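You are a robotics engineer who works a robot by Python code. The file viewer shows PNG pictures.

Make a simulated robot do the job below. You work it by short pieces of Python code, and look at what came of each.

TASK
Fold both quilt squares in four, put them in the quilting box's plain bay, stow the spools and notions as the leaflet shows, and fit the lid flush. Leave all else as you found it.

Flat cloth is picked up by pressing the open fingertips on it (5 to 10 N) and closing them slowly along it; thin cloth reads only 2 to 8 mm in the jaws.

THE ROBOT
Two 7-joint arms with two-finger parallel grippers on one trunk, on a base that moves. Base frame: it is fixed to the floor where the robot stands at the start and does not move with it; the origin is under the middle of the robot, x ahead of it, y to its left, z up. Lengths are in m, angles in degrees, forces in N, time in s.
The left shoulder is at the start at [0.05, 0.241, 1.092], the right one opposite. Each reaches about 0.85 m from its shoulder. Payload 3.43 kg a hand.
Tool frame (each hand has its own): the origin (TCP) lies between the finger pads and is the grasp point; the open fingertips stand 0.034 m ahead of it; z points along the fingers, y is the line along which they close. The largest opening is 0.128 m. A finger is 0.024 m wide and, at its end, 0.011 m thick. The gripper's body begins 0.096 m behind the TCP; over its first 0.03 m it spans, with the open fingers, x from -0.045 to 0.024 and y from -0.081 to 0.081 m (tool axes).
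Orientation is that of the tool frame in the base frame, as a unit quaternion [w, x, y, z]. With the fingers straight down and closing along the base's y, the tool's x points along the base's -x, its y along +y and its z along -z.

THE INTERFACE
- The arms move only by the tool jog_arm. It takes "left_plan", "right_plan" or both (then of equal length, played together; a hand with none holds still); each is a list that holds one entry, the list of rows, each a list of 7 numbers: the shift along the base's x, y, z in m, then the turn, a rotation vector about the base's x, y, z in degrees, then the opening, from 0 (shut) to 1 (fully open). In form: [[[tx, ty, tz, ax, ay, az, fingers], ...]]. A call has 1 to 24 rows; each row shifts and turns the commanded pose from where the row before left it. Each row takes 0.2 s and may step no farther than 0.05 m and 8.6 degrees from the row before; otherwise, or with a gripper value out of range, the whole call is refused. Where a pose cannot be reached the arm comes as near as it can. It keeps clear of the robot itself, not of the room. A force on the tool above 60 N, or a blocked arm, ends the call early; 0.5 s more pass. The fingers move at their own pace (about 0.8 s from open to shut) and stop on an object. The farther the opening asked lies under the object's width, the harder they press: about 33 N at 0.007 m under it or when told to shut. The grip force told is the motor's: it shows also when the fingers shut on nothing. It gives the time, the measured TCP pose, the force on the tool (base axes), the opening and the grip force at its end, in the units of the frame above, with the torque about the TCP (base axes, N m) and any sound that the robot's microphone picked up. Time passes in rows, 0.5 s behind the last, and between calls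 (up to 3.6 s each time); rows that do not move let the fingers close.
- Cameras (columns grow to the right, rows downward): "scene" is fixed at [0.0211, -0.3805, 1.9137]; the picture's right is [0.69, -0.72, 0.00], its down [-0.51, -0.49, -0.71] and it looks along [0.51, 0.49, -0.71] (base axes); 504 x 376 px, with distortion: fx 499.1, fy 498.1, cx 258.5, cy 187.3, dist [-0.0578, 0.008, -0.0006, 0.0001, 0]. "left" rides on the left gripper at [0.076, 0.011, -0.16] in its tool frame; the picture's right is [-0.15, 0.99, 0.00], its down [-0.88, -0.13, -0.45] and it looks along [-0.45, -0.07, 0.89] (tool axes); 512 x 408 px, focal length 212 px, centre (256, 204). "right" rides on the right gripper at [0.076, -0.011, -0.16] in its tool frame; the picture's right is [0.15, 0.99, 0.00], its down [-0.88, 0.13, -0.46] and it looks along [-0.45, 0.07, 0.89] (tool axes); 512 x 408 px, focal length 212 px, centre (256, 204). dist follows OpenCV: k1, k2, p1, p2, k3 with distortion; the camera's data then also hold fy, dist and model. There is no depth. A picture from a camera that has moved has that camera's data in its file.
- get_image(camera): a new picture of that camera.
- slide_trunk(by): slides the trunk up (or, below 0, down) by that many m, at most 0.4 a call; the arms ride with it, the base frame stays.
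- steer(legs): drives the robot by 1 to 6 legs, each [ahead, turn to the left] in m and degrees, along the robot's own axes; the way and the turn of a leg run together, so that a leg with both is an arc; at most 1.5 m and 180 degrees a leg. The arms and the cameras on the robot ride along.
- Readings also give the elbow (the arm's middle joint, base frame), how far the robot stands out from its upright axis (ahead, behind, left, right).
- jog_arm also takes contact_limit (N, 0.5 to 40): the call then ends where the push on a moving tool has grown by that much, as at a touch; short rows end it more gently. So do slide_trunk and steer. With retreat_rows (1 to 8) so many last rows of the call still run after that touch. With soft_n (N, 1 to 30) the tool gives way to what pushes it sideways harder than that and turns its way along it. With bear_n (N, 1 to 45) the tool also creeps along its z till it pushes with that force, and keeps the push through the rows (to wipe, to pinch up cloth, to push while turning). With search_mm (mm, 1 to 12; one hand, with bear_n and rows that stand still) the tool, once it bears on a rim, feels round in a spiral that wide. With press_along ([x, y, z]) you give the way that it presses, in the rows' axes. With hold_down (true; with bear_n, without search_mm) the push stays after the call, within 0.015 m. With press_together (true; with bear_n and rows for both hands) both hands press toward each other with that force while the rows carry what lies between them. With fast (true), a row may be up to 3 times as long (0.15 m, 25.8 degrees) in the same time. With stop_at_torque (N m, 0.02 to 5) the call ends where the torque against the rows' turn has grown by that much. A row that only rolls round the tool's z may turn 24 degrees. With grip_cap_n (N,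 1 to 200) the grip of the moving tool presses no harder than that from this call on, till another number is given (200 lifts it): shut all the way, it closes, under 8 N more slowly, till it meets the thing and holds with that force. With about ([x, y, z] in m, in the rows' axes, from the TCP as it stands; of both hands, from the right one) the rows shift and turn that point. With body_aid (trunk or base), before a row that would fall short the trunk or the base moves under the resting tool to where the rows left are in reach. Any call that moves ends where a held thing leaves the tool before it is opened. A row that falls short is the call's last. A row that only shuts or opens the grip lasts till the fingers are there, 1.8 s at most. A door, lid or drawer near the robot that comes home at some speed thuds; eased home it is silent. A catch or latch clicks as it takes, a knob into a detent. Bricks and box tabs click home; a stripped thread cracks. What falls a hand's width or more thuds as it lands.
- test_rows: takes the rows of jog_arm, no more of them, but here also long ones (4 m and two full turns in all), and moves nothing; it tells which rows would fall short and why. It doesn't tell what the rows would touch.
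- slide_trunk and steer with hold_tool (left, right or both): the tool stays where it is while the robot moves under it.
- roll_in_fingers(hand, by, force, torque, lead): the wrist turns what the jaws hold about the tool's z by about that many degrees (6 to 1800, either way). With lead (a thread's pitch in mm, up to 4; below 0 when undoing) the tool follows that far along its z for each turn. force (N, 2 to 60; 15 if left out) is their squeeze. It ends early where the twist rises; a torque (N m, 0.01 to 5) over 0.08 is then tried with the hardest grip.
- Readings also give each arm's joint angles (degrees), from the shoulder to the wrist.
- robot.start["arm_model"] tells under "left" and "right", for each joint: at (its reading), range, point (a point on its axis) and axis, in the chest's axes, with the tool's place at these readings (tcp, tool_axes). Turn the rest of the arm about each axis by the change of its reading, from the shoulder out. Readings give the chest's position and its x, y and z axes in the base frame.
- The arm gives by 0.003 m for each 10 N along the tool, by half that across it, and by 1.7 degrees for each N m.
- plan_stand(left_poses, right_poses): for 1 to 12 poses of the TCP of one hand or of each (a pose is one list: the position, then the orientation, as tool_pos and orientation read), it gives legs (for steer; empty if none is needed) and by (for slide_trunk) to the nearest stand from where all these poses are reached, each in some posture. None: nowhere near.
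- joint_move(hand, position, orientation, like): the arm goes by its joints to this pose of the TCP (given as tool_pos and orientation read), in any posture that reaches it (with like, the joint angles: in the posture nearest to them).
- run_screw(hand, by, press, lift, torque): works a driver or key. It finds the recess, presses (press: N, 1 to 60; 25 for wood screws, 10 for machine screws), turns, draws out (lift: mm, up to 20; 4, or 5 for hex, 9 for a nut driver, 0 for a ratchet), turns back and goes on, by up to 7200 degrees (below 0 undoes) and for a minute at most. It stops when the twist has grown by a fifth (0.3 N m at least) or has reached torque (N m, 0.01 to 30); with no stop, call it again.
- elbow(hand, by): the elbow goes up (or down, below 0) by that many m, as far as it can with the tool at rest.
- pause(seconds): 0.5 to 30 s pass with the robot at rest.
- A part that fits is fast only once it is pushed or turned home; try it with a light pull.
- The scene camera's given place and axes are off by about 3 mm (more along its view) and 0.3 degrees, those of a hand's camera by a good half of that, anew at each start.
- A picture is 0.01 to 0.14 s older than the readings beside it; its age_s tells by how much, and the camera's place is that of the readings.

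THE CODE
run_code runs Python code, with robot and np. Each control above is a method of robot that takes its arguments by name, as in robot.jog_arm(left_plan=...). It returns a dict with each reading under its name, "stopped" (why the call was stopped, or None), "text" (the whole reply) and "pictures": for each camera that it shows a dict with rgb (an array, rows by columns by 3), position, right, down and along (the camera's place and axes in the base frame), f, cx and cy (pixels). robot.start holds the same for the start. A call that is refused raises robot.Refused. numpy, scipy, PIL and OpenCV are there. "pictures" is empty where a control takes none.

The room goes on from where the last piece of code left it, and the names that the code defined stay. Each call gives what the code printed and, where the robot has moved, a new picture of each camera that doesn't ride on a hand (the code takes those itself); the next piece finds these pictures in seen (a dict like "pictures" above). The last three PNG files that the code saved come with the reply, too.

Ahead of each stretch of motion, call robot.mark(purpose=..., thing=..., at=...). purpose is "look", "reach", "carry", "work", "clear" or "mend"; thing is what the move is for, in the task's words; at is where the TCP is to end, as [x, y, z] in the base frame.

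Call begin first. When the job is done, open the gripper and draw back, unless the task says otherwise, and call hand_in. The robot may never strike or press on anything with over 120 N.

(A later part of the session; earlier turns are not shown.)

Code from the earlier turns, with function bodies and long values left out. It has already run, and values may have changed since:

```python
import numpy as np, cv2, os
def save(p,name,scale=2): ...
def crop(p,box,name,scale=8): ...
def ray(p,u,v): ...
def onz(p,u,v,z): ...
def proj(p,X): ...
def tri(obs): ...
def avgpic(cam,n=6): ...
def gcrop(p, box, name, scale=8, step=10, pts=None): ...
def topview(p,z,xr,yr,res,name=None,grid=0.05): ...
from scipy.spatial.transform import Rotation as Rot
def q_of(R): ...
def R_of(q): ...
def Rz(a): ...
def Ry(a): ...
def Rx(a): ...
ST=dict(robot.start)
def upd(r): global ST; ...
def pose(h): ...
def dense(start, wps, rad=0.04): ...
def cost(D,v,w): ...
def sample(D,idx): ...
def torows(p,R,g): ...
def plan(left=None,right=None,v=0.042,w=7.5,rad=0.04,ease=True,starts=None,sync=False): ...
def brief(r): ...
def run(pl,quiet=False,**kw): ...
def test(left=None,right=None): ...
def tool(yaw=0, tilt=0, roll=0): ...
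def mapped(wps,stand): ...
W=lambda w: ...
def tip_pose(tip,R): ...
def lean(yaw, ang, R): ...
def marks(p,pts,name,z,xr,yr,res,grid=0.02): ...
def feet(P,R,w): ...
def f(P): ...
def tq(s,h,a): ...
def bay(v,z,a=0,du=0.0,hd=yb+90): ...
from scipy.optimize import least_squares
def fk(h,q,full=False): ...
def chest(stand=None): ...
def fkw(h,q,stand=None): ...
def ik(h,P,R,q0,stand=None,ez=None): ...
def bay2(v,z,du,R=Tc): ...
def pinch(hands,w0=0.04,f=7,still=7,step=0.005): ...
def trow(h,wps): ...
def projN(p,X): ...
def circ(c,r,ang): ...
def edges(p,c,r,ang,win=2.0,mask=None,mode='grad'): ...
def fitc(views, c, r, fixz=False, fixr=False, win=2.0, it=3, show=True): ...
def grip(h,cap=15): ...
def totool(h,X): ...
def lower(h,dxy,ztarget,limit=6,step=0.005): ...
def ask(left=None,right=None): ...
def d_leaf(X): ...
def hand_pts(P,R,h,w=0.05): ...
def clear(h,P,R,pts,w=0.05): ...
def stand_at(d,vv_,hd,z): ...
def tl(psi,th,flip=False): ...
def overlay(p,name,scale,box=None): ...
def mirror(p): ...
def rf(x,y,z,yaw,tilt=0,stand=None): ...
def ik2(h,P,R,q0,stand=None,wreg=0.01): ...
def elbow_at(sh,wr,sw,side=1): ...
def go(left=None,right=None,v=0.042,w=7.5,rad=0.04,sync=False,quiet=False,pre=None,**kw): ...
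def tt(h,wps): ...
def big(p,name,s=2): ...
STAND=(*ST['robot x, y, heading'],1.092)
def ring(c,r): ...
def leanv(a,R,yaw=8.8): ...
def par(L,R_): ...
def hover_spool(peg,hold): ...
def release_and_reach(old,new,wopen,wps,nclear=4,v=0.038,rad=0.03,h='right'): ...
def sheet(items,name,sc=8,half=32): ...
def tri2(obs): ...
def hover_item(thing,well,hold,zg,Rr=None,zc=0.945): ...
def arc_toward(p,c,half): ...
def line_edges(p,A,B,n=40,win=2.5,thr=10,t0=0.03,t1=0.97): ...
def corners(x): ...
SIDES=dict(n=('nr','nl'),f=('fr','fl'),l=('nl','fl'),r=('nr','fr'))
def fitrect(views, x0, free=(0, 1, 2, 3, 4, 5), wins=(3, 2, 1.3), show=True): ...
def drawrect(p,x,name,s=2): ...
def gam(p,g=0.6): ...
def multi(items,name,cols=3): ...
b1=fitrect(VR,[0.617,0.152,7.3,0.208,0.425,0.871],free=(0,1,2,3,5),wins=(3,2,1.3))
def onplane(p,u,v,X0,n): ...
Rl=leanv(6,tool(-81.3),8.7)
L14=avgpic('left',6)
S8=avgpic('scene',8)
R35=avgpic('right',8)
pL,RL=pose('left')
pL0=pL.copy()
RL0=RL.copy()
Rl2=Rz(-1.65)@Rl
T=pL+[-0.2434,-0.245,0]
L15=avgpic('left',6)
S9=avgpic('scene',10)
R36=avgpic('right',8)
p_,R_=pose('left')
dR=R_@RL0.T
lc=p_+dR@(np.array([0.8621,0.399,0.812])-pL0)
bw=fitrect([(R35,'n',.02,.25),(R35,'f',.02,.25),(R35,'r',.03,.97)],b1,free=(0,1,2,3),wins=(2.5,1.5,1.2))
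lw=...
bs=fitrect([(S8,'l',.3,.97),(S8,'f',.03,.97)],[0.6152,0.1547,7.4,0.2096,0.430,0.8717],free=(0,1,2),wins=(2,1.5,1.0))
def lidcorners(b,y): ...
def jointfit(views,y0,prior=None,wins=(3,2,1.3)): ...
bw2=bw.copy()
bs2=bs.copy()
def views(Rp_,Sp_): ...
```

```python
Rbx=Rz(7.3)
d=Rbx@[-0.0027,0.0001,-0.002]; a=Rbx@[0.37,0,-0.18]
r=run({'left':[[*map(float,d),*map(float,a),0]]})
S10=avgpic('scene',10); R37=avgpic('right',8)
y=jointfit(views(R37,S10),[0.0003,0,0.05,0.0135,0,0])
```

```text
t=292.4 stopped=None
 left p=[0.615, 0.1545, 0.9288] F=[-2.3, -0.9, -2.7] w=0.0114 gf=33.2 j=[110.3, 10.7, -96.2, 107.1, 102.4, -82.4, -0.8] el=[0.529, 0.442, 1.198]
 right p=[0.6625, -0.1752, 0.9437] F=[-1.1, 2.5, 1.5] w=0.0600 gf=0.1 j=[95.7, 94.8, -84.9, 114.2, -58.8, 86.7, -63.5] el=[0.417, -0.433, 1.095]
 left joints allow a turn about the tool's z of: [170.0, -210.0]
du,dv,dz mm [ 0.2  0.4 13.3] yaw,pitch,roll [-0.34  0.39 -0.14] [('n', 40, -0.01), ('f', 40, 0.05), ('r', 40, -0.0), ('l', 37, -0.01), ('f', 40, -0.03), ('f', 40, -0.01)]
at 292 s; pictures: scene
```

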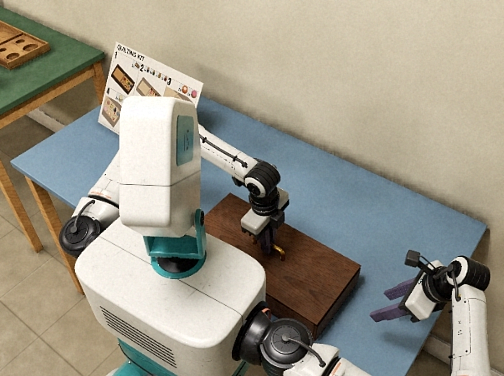

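```python
Rc=Rot.from_rotvec(np.radians(a)).as_matrix()@Rl2
print('actual vs Rl2',Rbx.T@np.degrees(Rot.from_matrix(pose('left')[1]@Rl2.T).as_rotvec()))
print(r['left_orientation'], r['left_ft_torque'])
# hand orientation from the camera's axes (more digits)
L16=avgpic('left',4)
def camR(p): return np.stack([p['right'],p['down'],p['along']],1)
for nm,p in (('hover1',L15),('now',L16)):
    print(nm,Rbx.T@np.degrees(Rot.from_matrix(camR(p)@camR(L14).T).as_rotvec()))
fitrect([(L16,'n',.45,.8),(L16,'f',.45,.8)],[0.615,0.154,6.8,0.2075,0.428,0.887],free=(0,2,3))
```

```text
actual vs Rl2 [ 0.3844  0.0472 -0.3732]
[0.032, 0.664, 0.746, 0.041] [0.56, -0.42, 0.08]
hover1 [-0.4379 -0.057  -1.5128]
now [ 0.3359 -0.1181 -2.0042]
[0.6155 0.154  6.5444 0.2076 0.428  0.887 ] [('n', 40, 0.04), ('f', 39, 0.01)]
at 292 s; pictures: none, as the robot has not moved
```

```python
robot.mark(purpose='work',thing='lid',at=[0.615,0.1543,0.918])
a=Rbx@[-0.22,0,0.2]; d=Rbx@[-0.0002,-0.0001,-0.0005]
rows=[[*map(float,d),*map(float,a),0]]+[[0,0,-0.002,0,0,0,0]]*7
r=run({'left':rows},contact_limit=8)
S11=avgpic('scene',10); R38=avgpic('right',8)
dz=0.0133+pose('left')[0][2]-0.9288
y=jointfit(views(R38,S11),[0.0,0,0.0,max(dz,0.004),0,0])
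multi([(gam(R38),(160,70,210,125),10,None),(gam(R38),(315,95,365,150),10,None)],'a.png'); gcrop(gam(S11,0.8),(190,170,380,350),'b.png',5)
```

```text
t=294.4 stopped=stopped in row 8 (left hand): the force on the tool changed by as much as was asked; the commanded pose now lies on the row's line, as far along as the tool got
 left p=[0.615, 0.1544, 0.9205] F=[0.1, -0.9, -1.0] w=0.0114 gf=32.9 j=[109.4, 10.8, -96.9, 107.8, 101.0, -81.5, 0.3] el=[0.53, 0.443, 1.194]
 right p=[0.6623, -0.1752, 0.9437] F=[-0.6, 2.1, 2.0] w=0.0600 gf=0.2 j=[95.7, 94.8, -84.9, 114.2, -58.8, 86.7, -63.5] el=[0.417, -0.433, 1.094]
 left joints allow a turn about the tool's z of: [170.0, -210.0] | stopped in row 8 (left hand): the force on the tool changed by as much as was asked; the commanded pose now lies on the row's line, as far along as the tool got
du,dv,dz mm [0.2 0.1 4.9] yaw,pitch,roll [0.12 0.1  0.18] [('n', 40, -0.02), ('f', 40, 0.04), ('r', 40, 0.0), ('l', 37, -0.02), ('f', 40, -0.02), ('f', 40, -0.0)]
at 294 s; pictures: scene, a.png, b.png
```

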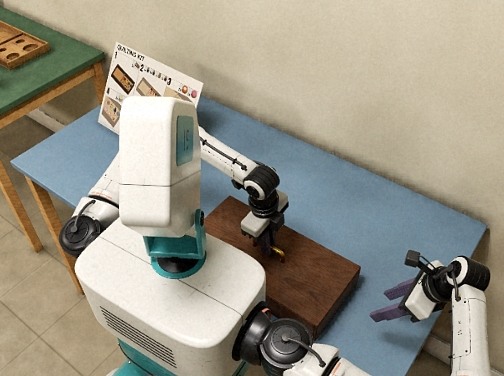

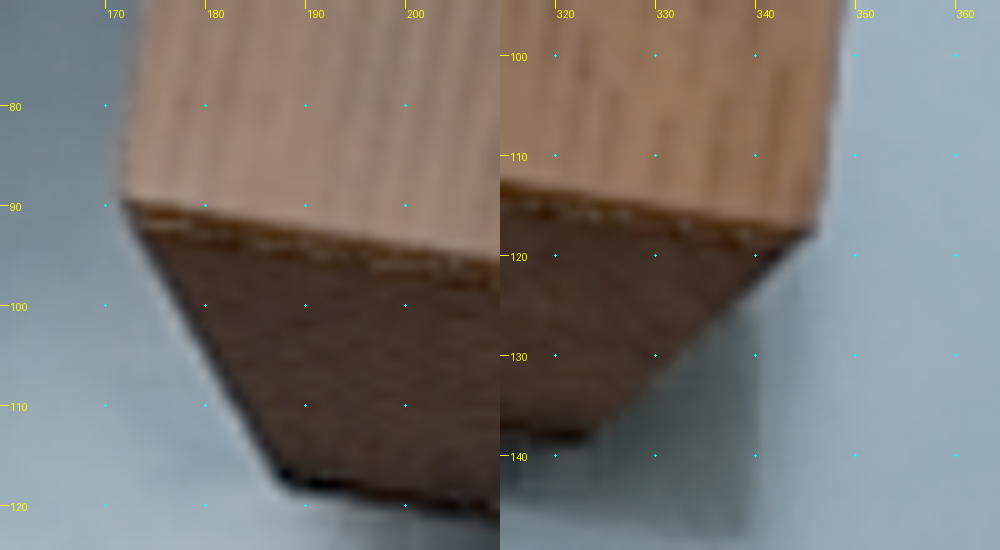

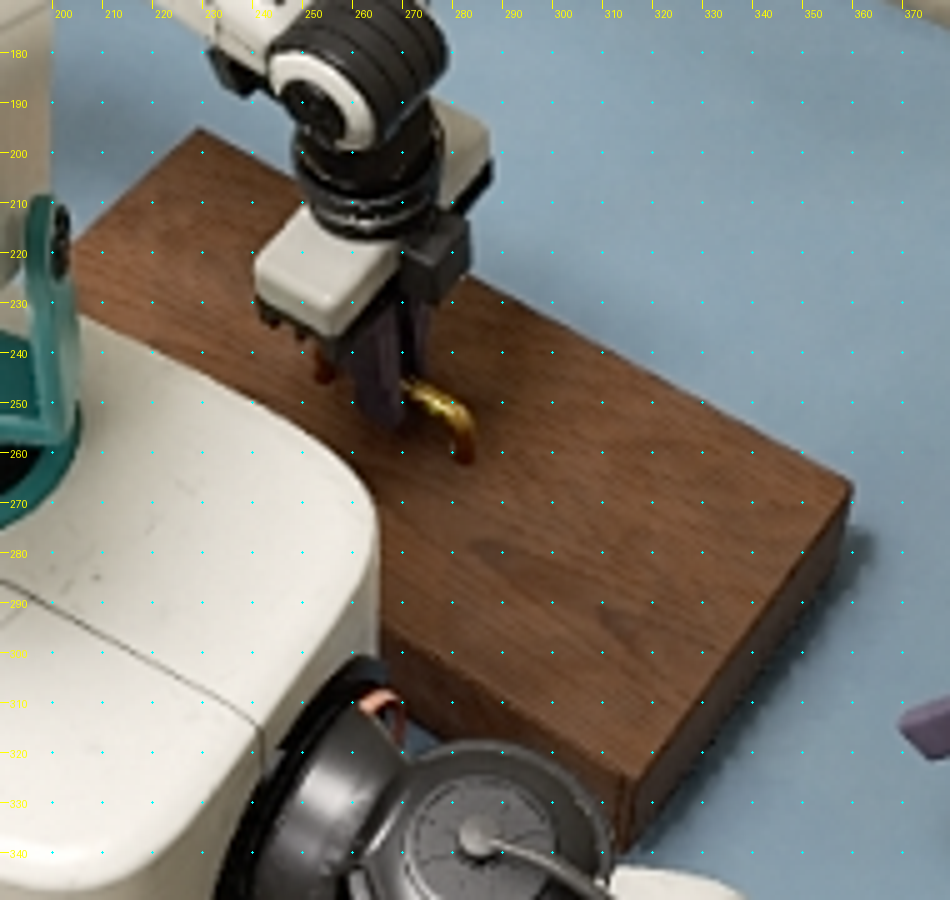

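```python
r=run({'left':[[0,0,0,0,0,0,0]]*6},bear_n=20,press_along=[0,0,-1])
print(r['text'].split('\n')[0:3])
S12=avgpic('scene',10); R39=avgpic('right',8)
y=jointfit(views(R39,S12),[0.0,0,0.0,0.0045,0,0])
multi([(gam(R39),(160,70,210,125),10,None),(gam(R39),(315,95,365,150),10,None)],'a.png')
```

```text
t=295.9 stopped=None
 left p=[0.615, 0.1544, 0.9204] F=[-1.5, 1.6, 14.5] w=0.0114 gf=32.9 j=[109.3, 10.8, -96.8, 107.9, 100.7, -81.5, 0.5] el=[0.53, 0.443, 1.193]
 right p=[0.6617, -0.1751, 0.9438] F=[-1.7, 1.5, 1.4] w=0.0600 gf=0.0 j=[95.6, 94.8, -84.9, 114.2, -58.8, 86.7, -63.6] el=[0.416, -0.433, 1.094]
 left joints allow a turn about the tool's z of: [170.0, -210.0]
['clock: 295.9', 'left_tool_pos: [0.615, 0.1544, 0.9204]', 'left_orientation: [0.038, 0.66, 0.749, 0.043]']
du,dv,dz mm [0.3 0.3 4.8] yaw,pitch,roll [0.11 0.08 0.14] [('n', 40, -0.01), ('f', 40, 0.03), ('r', 40, -0.01), ('l', 36, -0.03), ('f', 40, -0.03), ('f', 40, -0.01)]
at 296 s; pictures: scene, a.png
```

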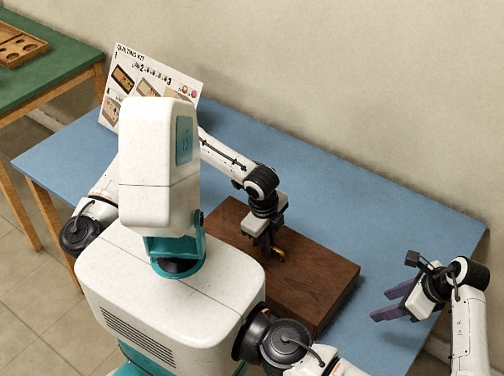

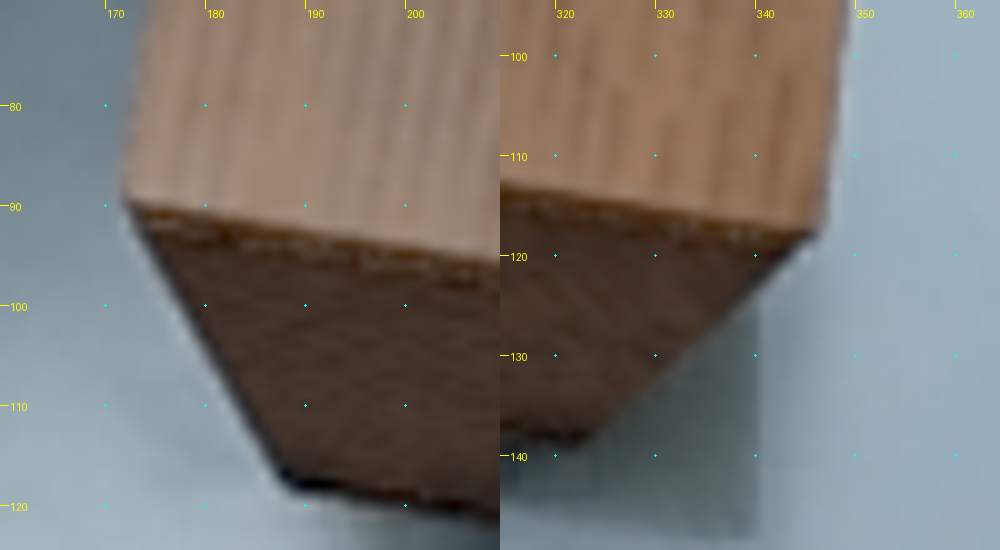

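```python
p0,R0_=pose('left')
end=np.array([0.60,0.35,1.02])
wl=[(p0+[0,0,0.075],Rl2,W(.05)),(end,Rl2,W(.08))]
assert tt('left',wl)
q,e,pts=ik2('left',end,Rl2,np.array(ST['left_joint angles']),STAND); print(clear('left',end,Rl2,pts))
robot.mark(purpose='clear',thing='lid',at=[float(x) for x in end])
r=go(left=wl,pre=[W(.03),W(.036)],v=0.035,rad=0.03)
S13=avgpic('scene',10); R40=avgpic('right',8); L17=avgpic('left',8)
y=jointfit(views(R40,S13),[0.0,0,0.0,0.0048,0,0])
big(gam(L17,0.8),'a.png'); big(S13,'b.png',3); big(gam(R40,0.8),'c.png')
```

```text
every row is in reach
(np.float64(0.3067515657460496), np.float64(0.43854802246067637))
t=299.2 stopped=None
 left p=[0.6, 0.3504, 1.0124] F=[-0.3, 0.3, 0.5] w=0.0804 gf=0.0 j=[115.3, 46.3, -89.3, 115.6, 109.3, -96.6, -24.5] el=[0.411, 0.593, 1.191]
 right p=[0.6623, -0.1752, 0.9438] F=[-1.3, 1.7, 1.2] w=0.0600 gf=0.0 j=[95.7, 94.8, -84.9, 114.2, -58.8, 86.7, -63.5] el=[0.417, -0.4329, 1.095]
 left joints allow a turn about the tool's z of: [150.0, -220.0]
du,dv,dz mm [0.5 0.2 4.9] yaw,pitch,roll [0.14 0.1  0.19] [('n', 40, -0.01), ('f', 40, 0.05), ('r', 40, -0.0), ('l', 38, -0.01), ('f', 40, -0.06), ('f', 40, 0.02)]
at 299 s; pictures: scene, a.png, b.png, c.png
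```

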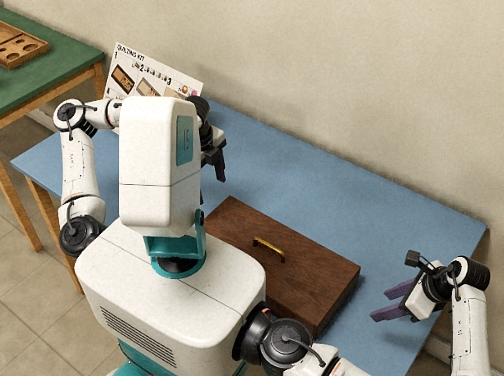

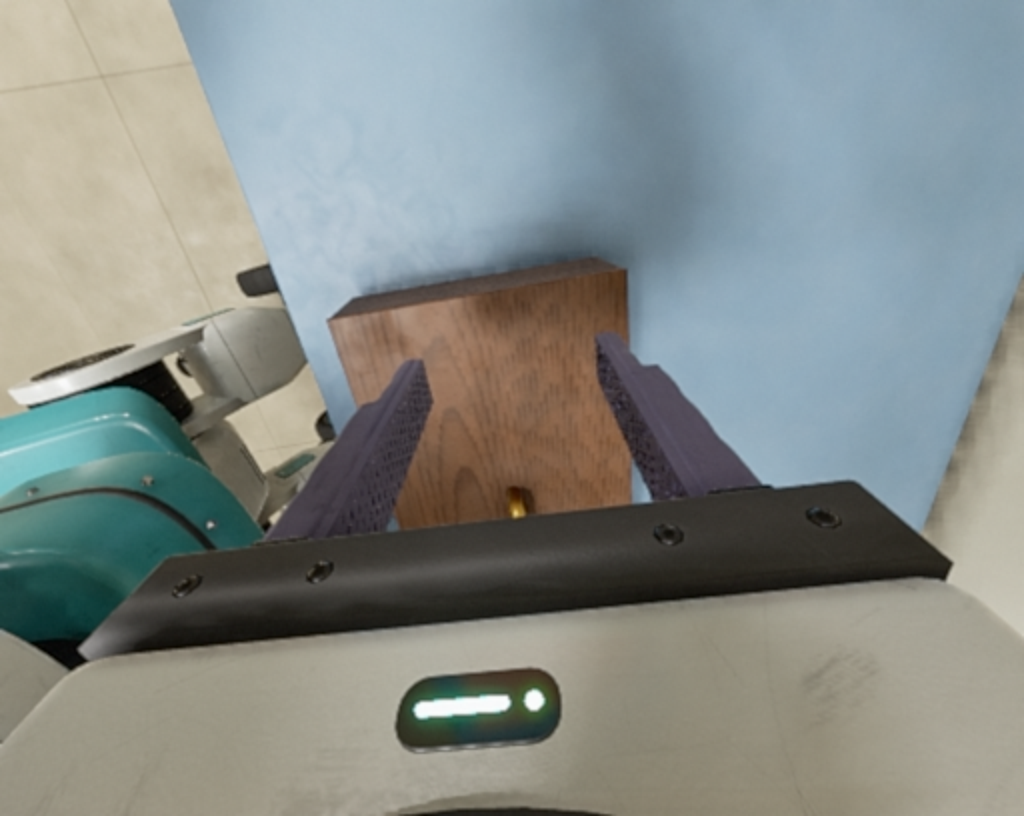

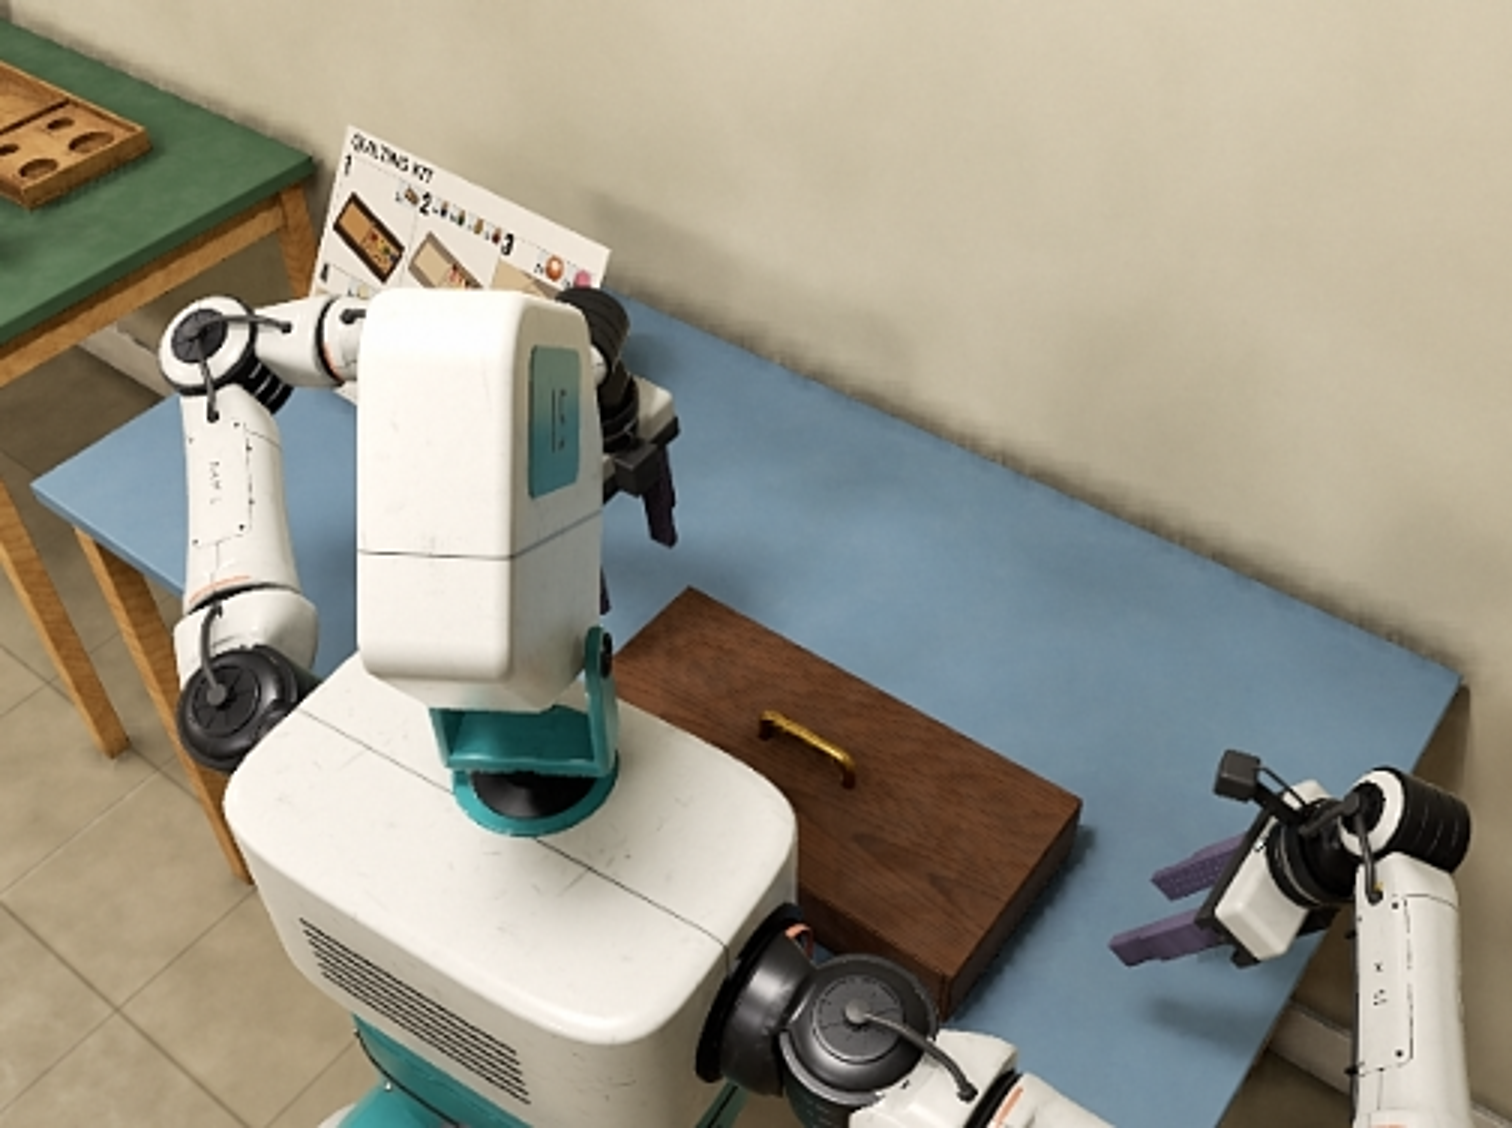

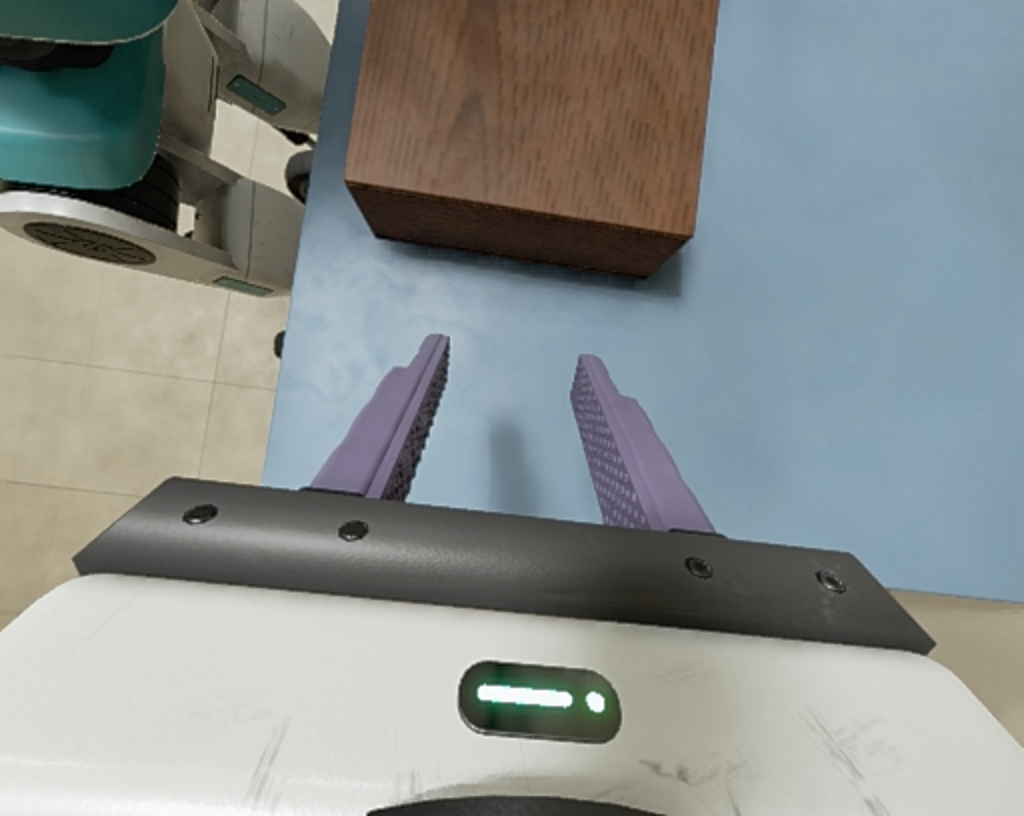

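Request:
hand_in()

```text
Handed in.
```

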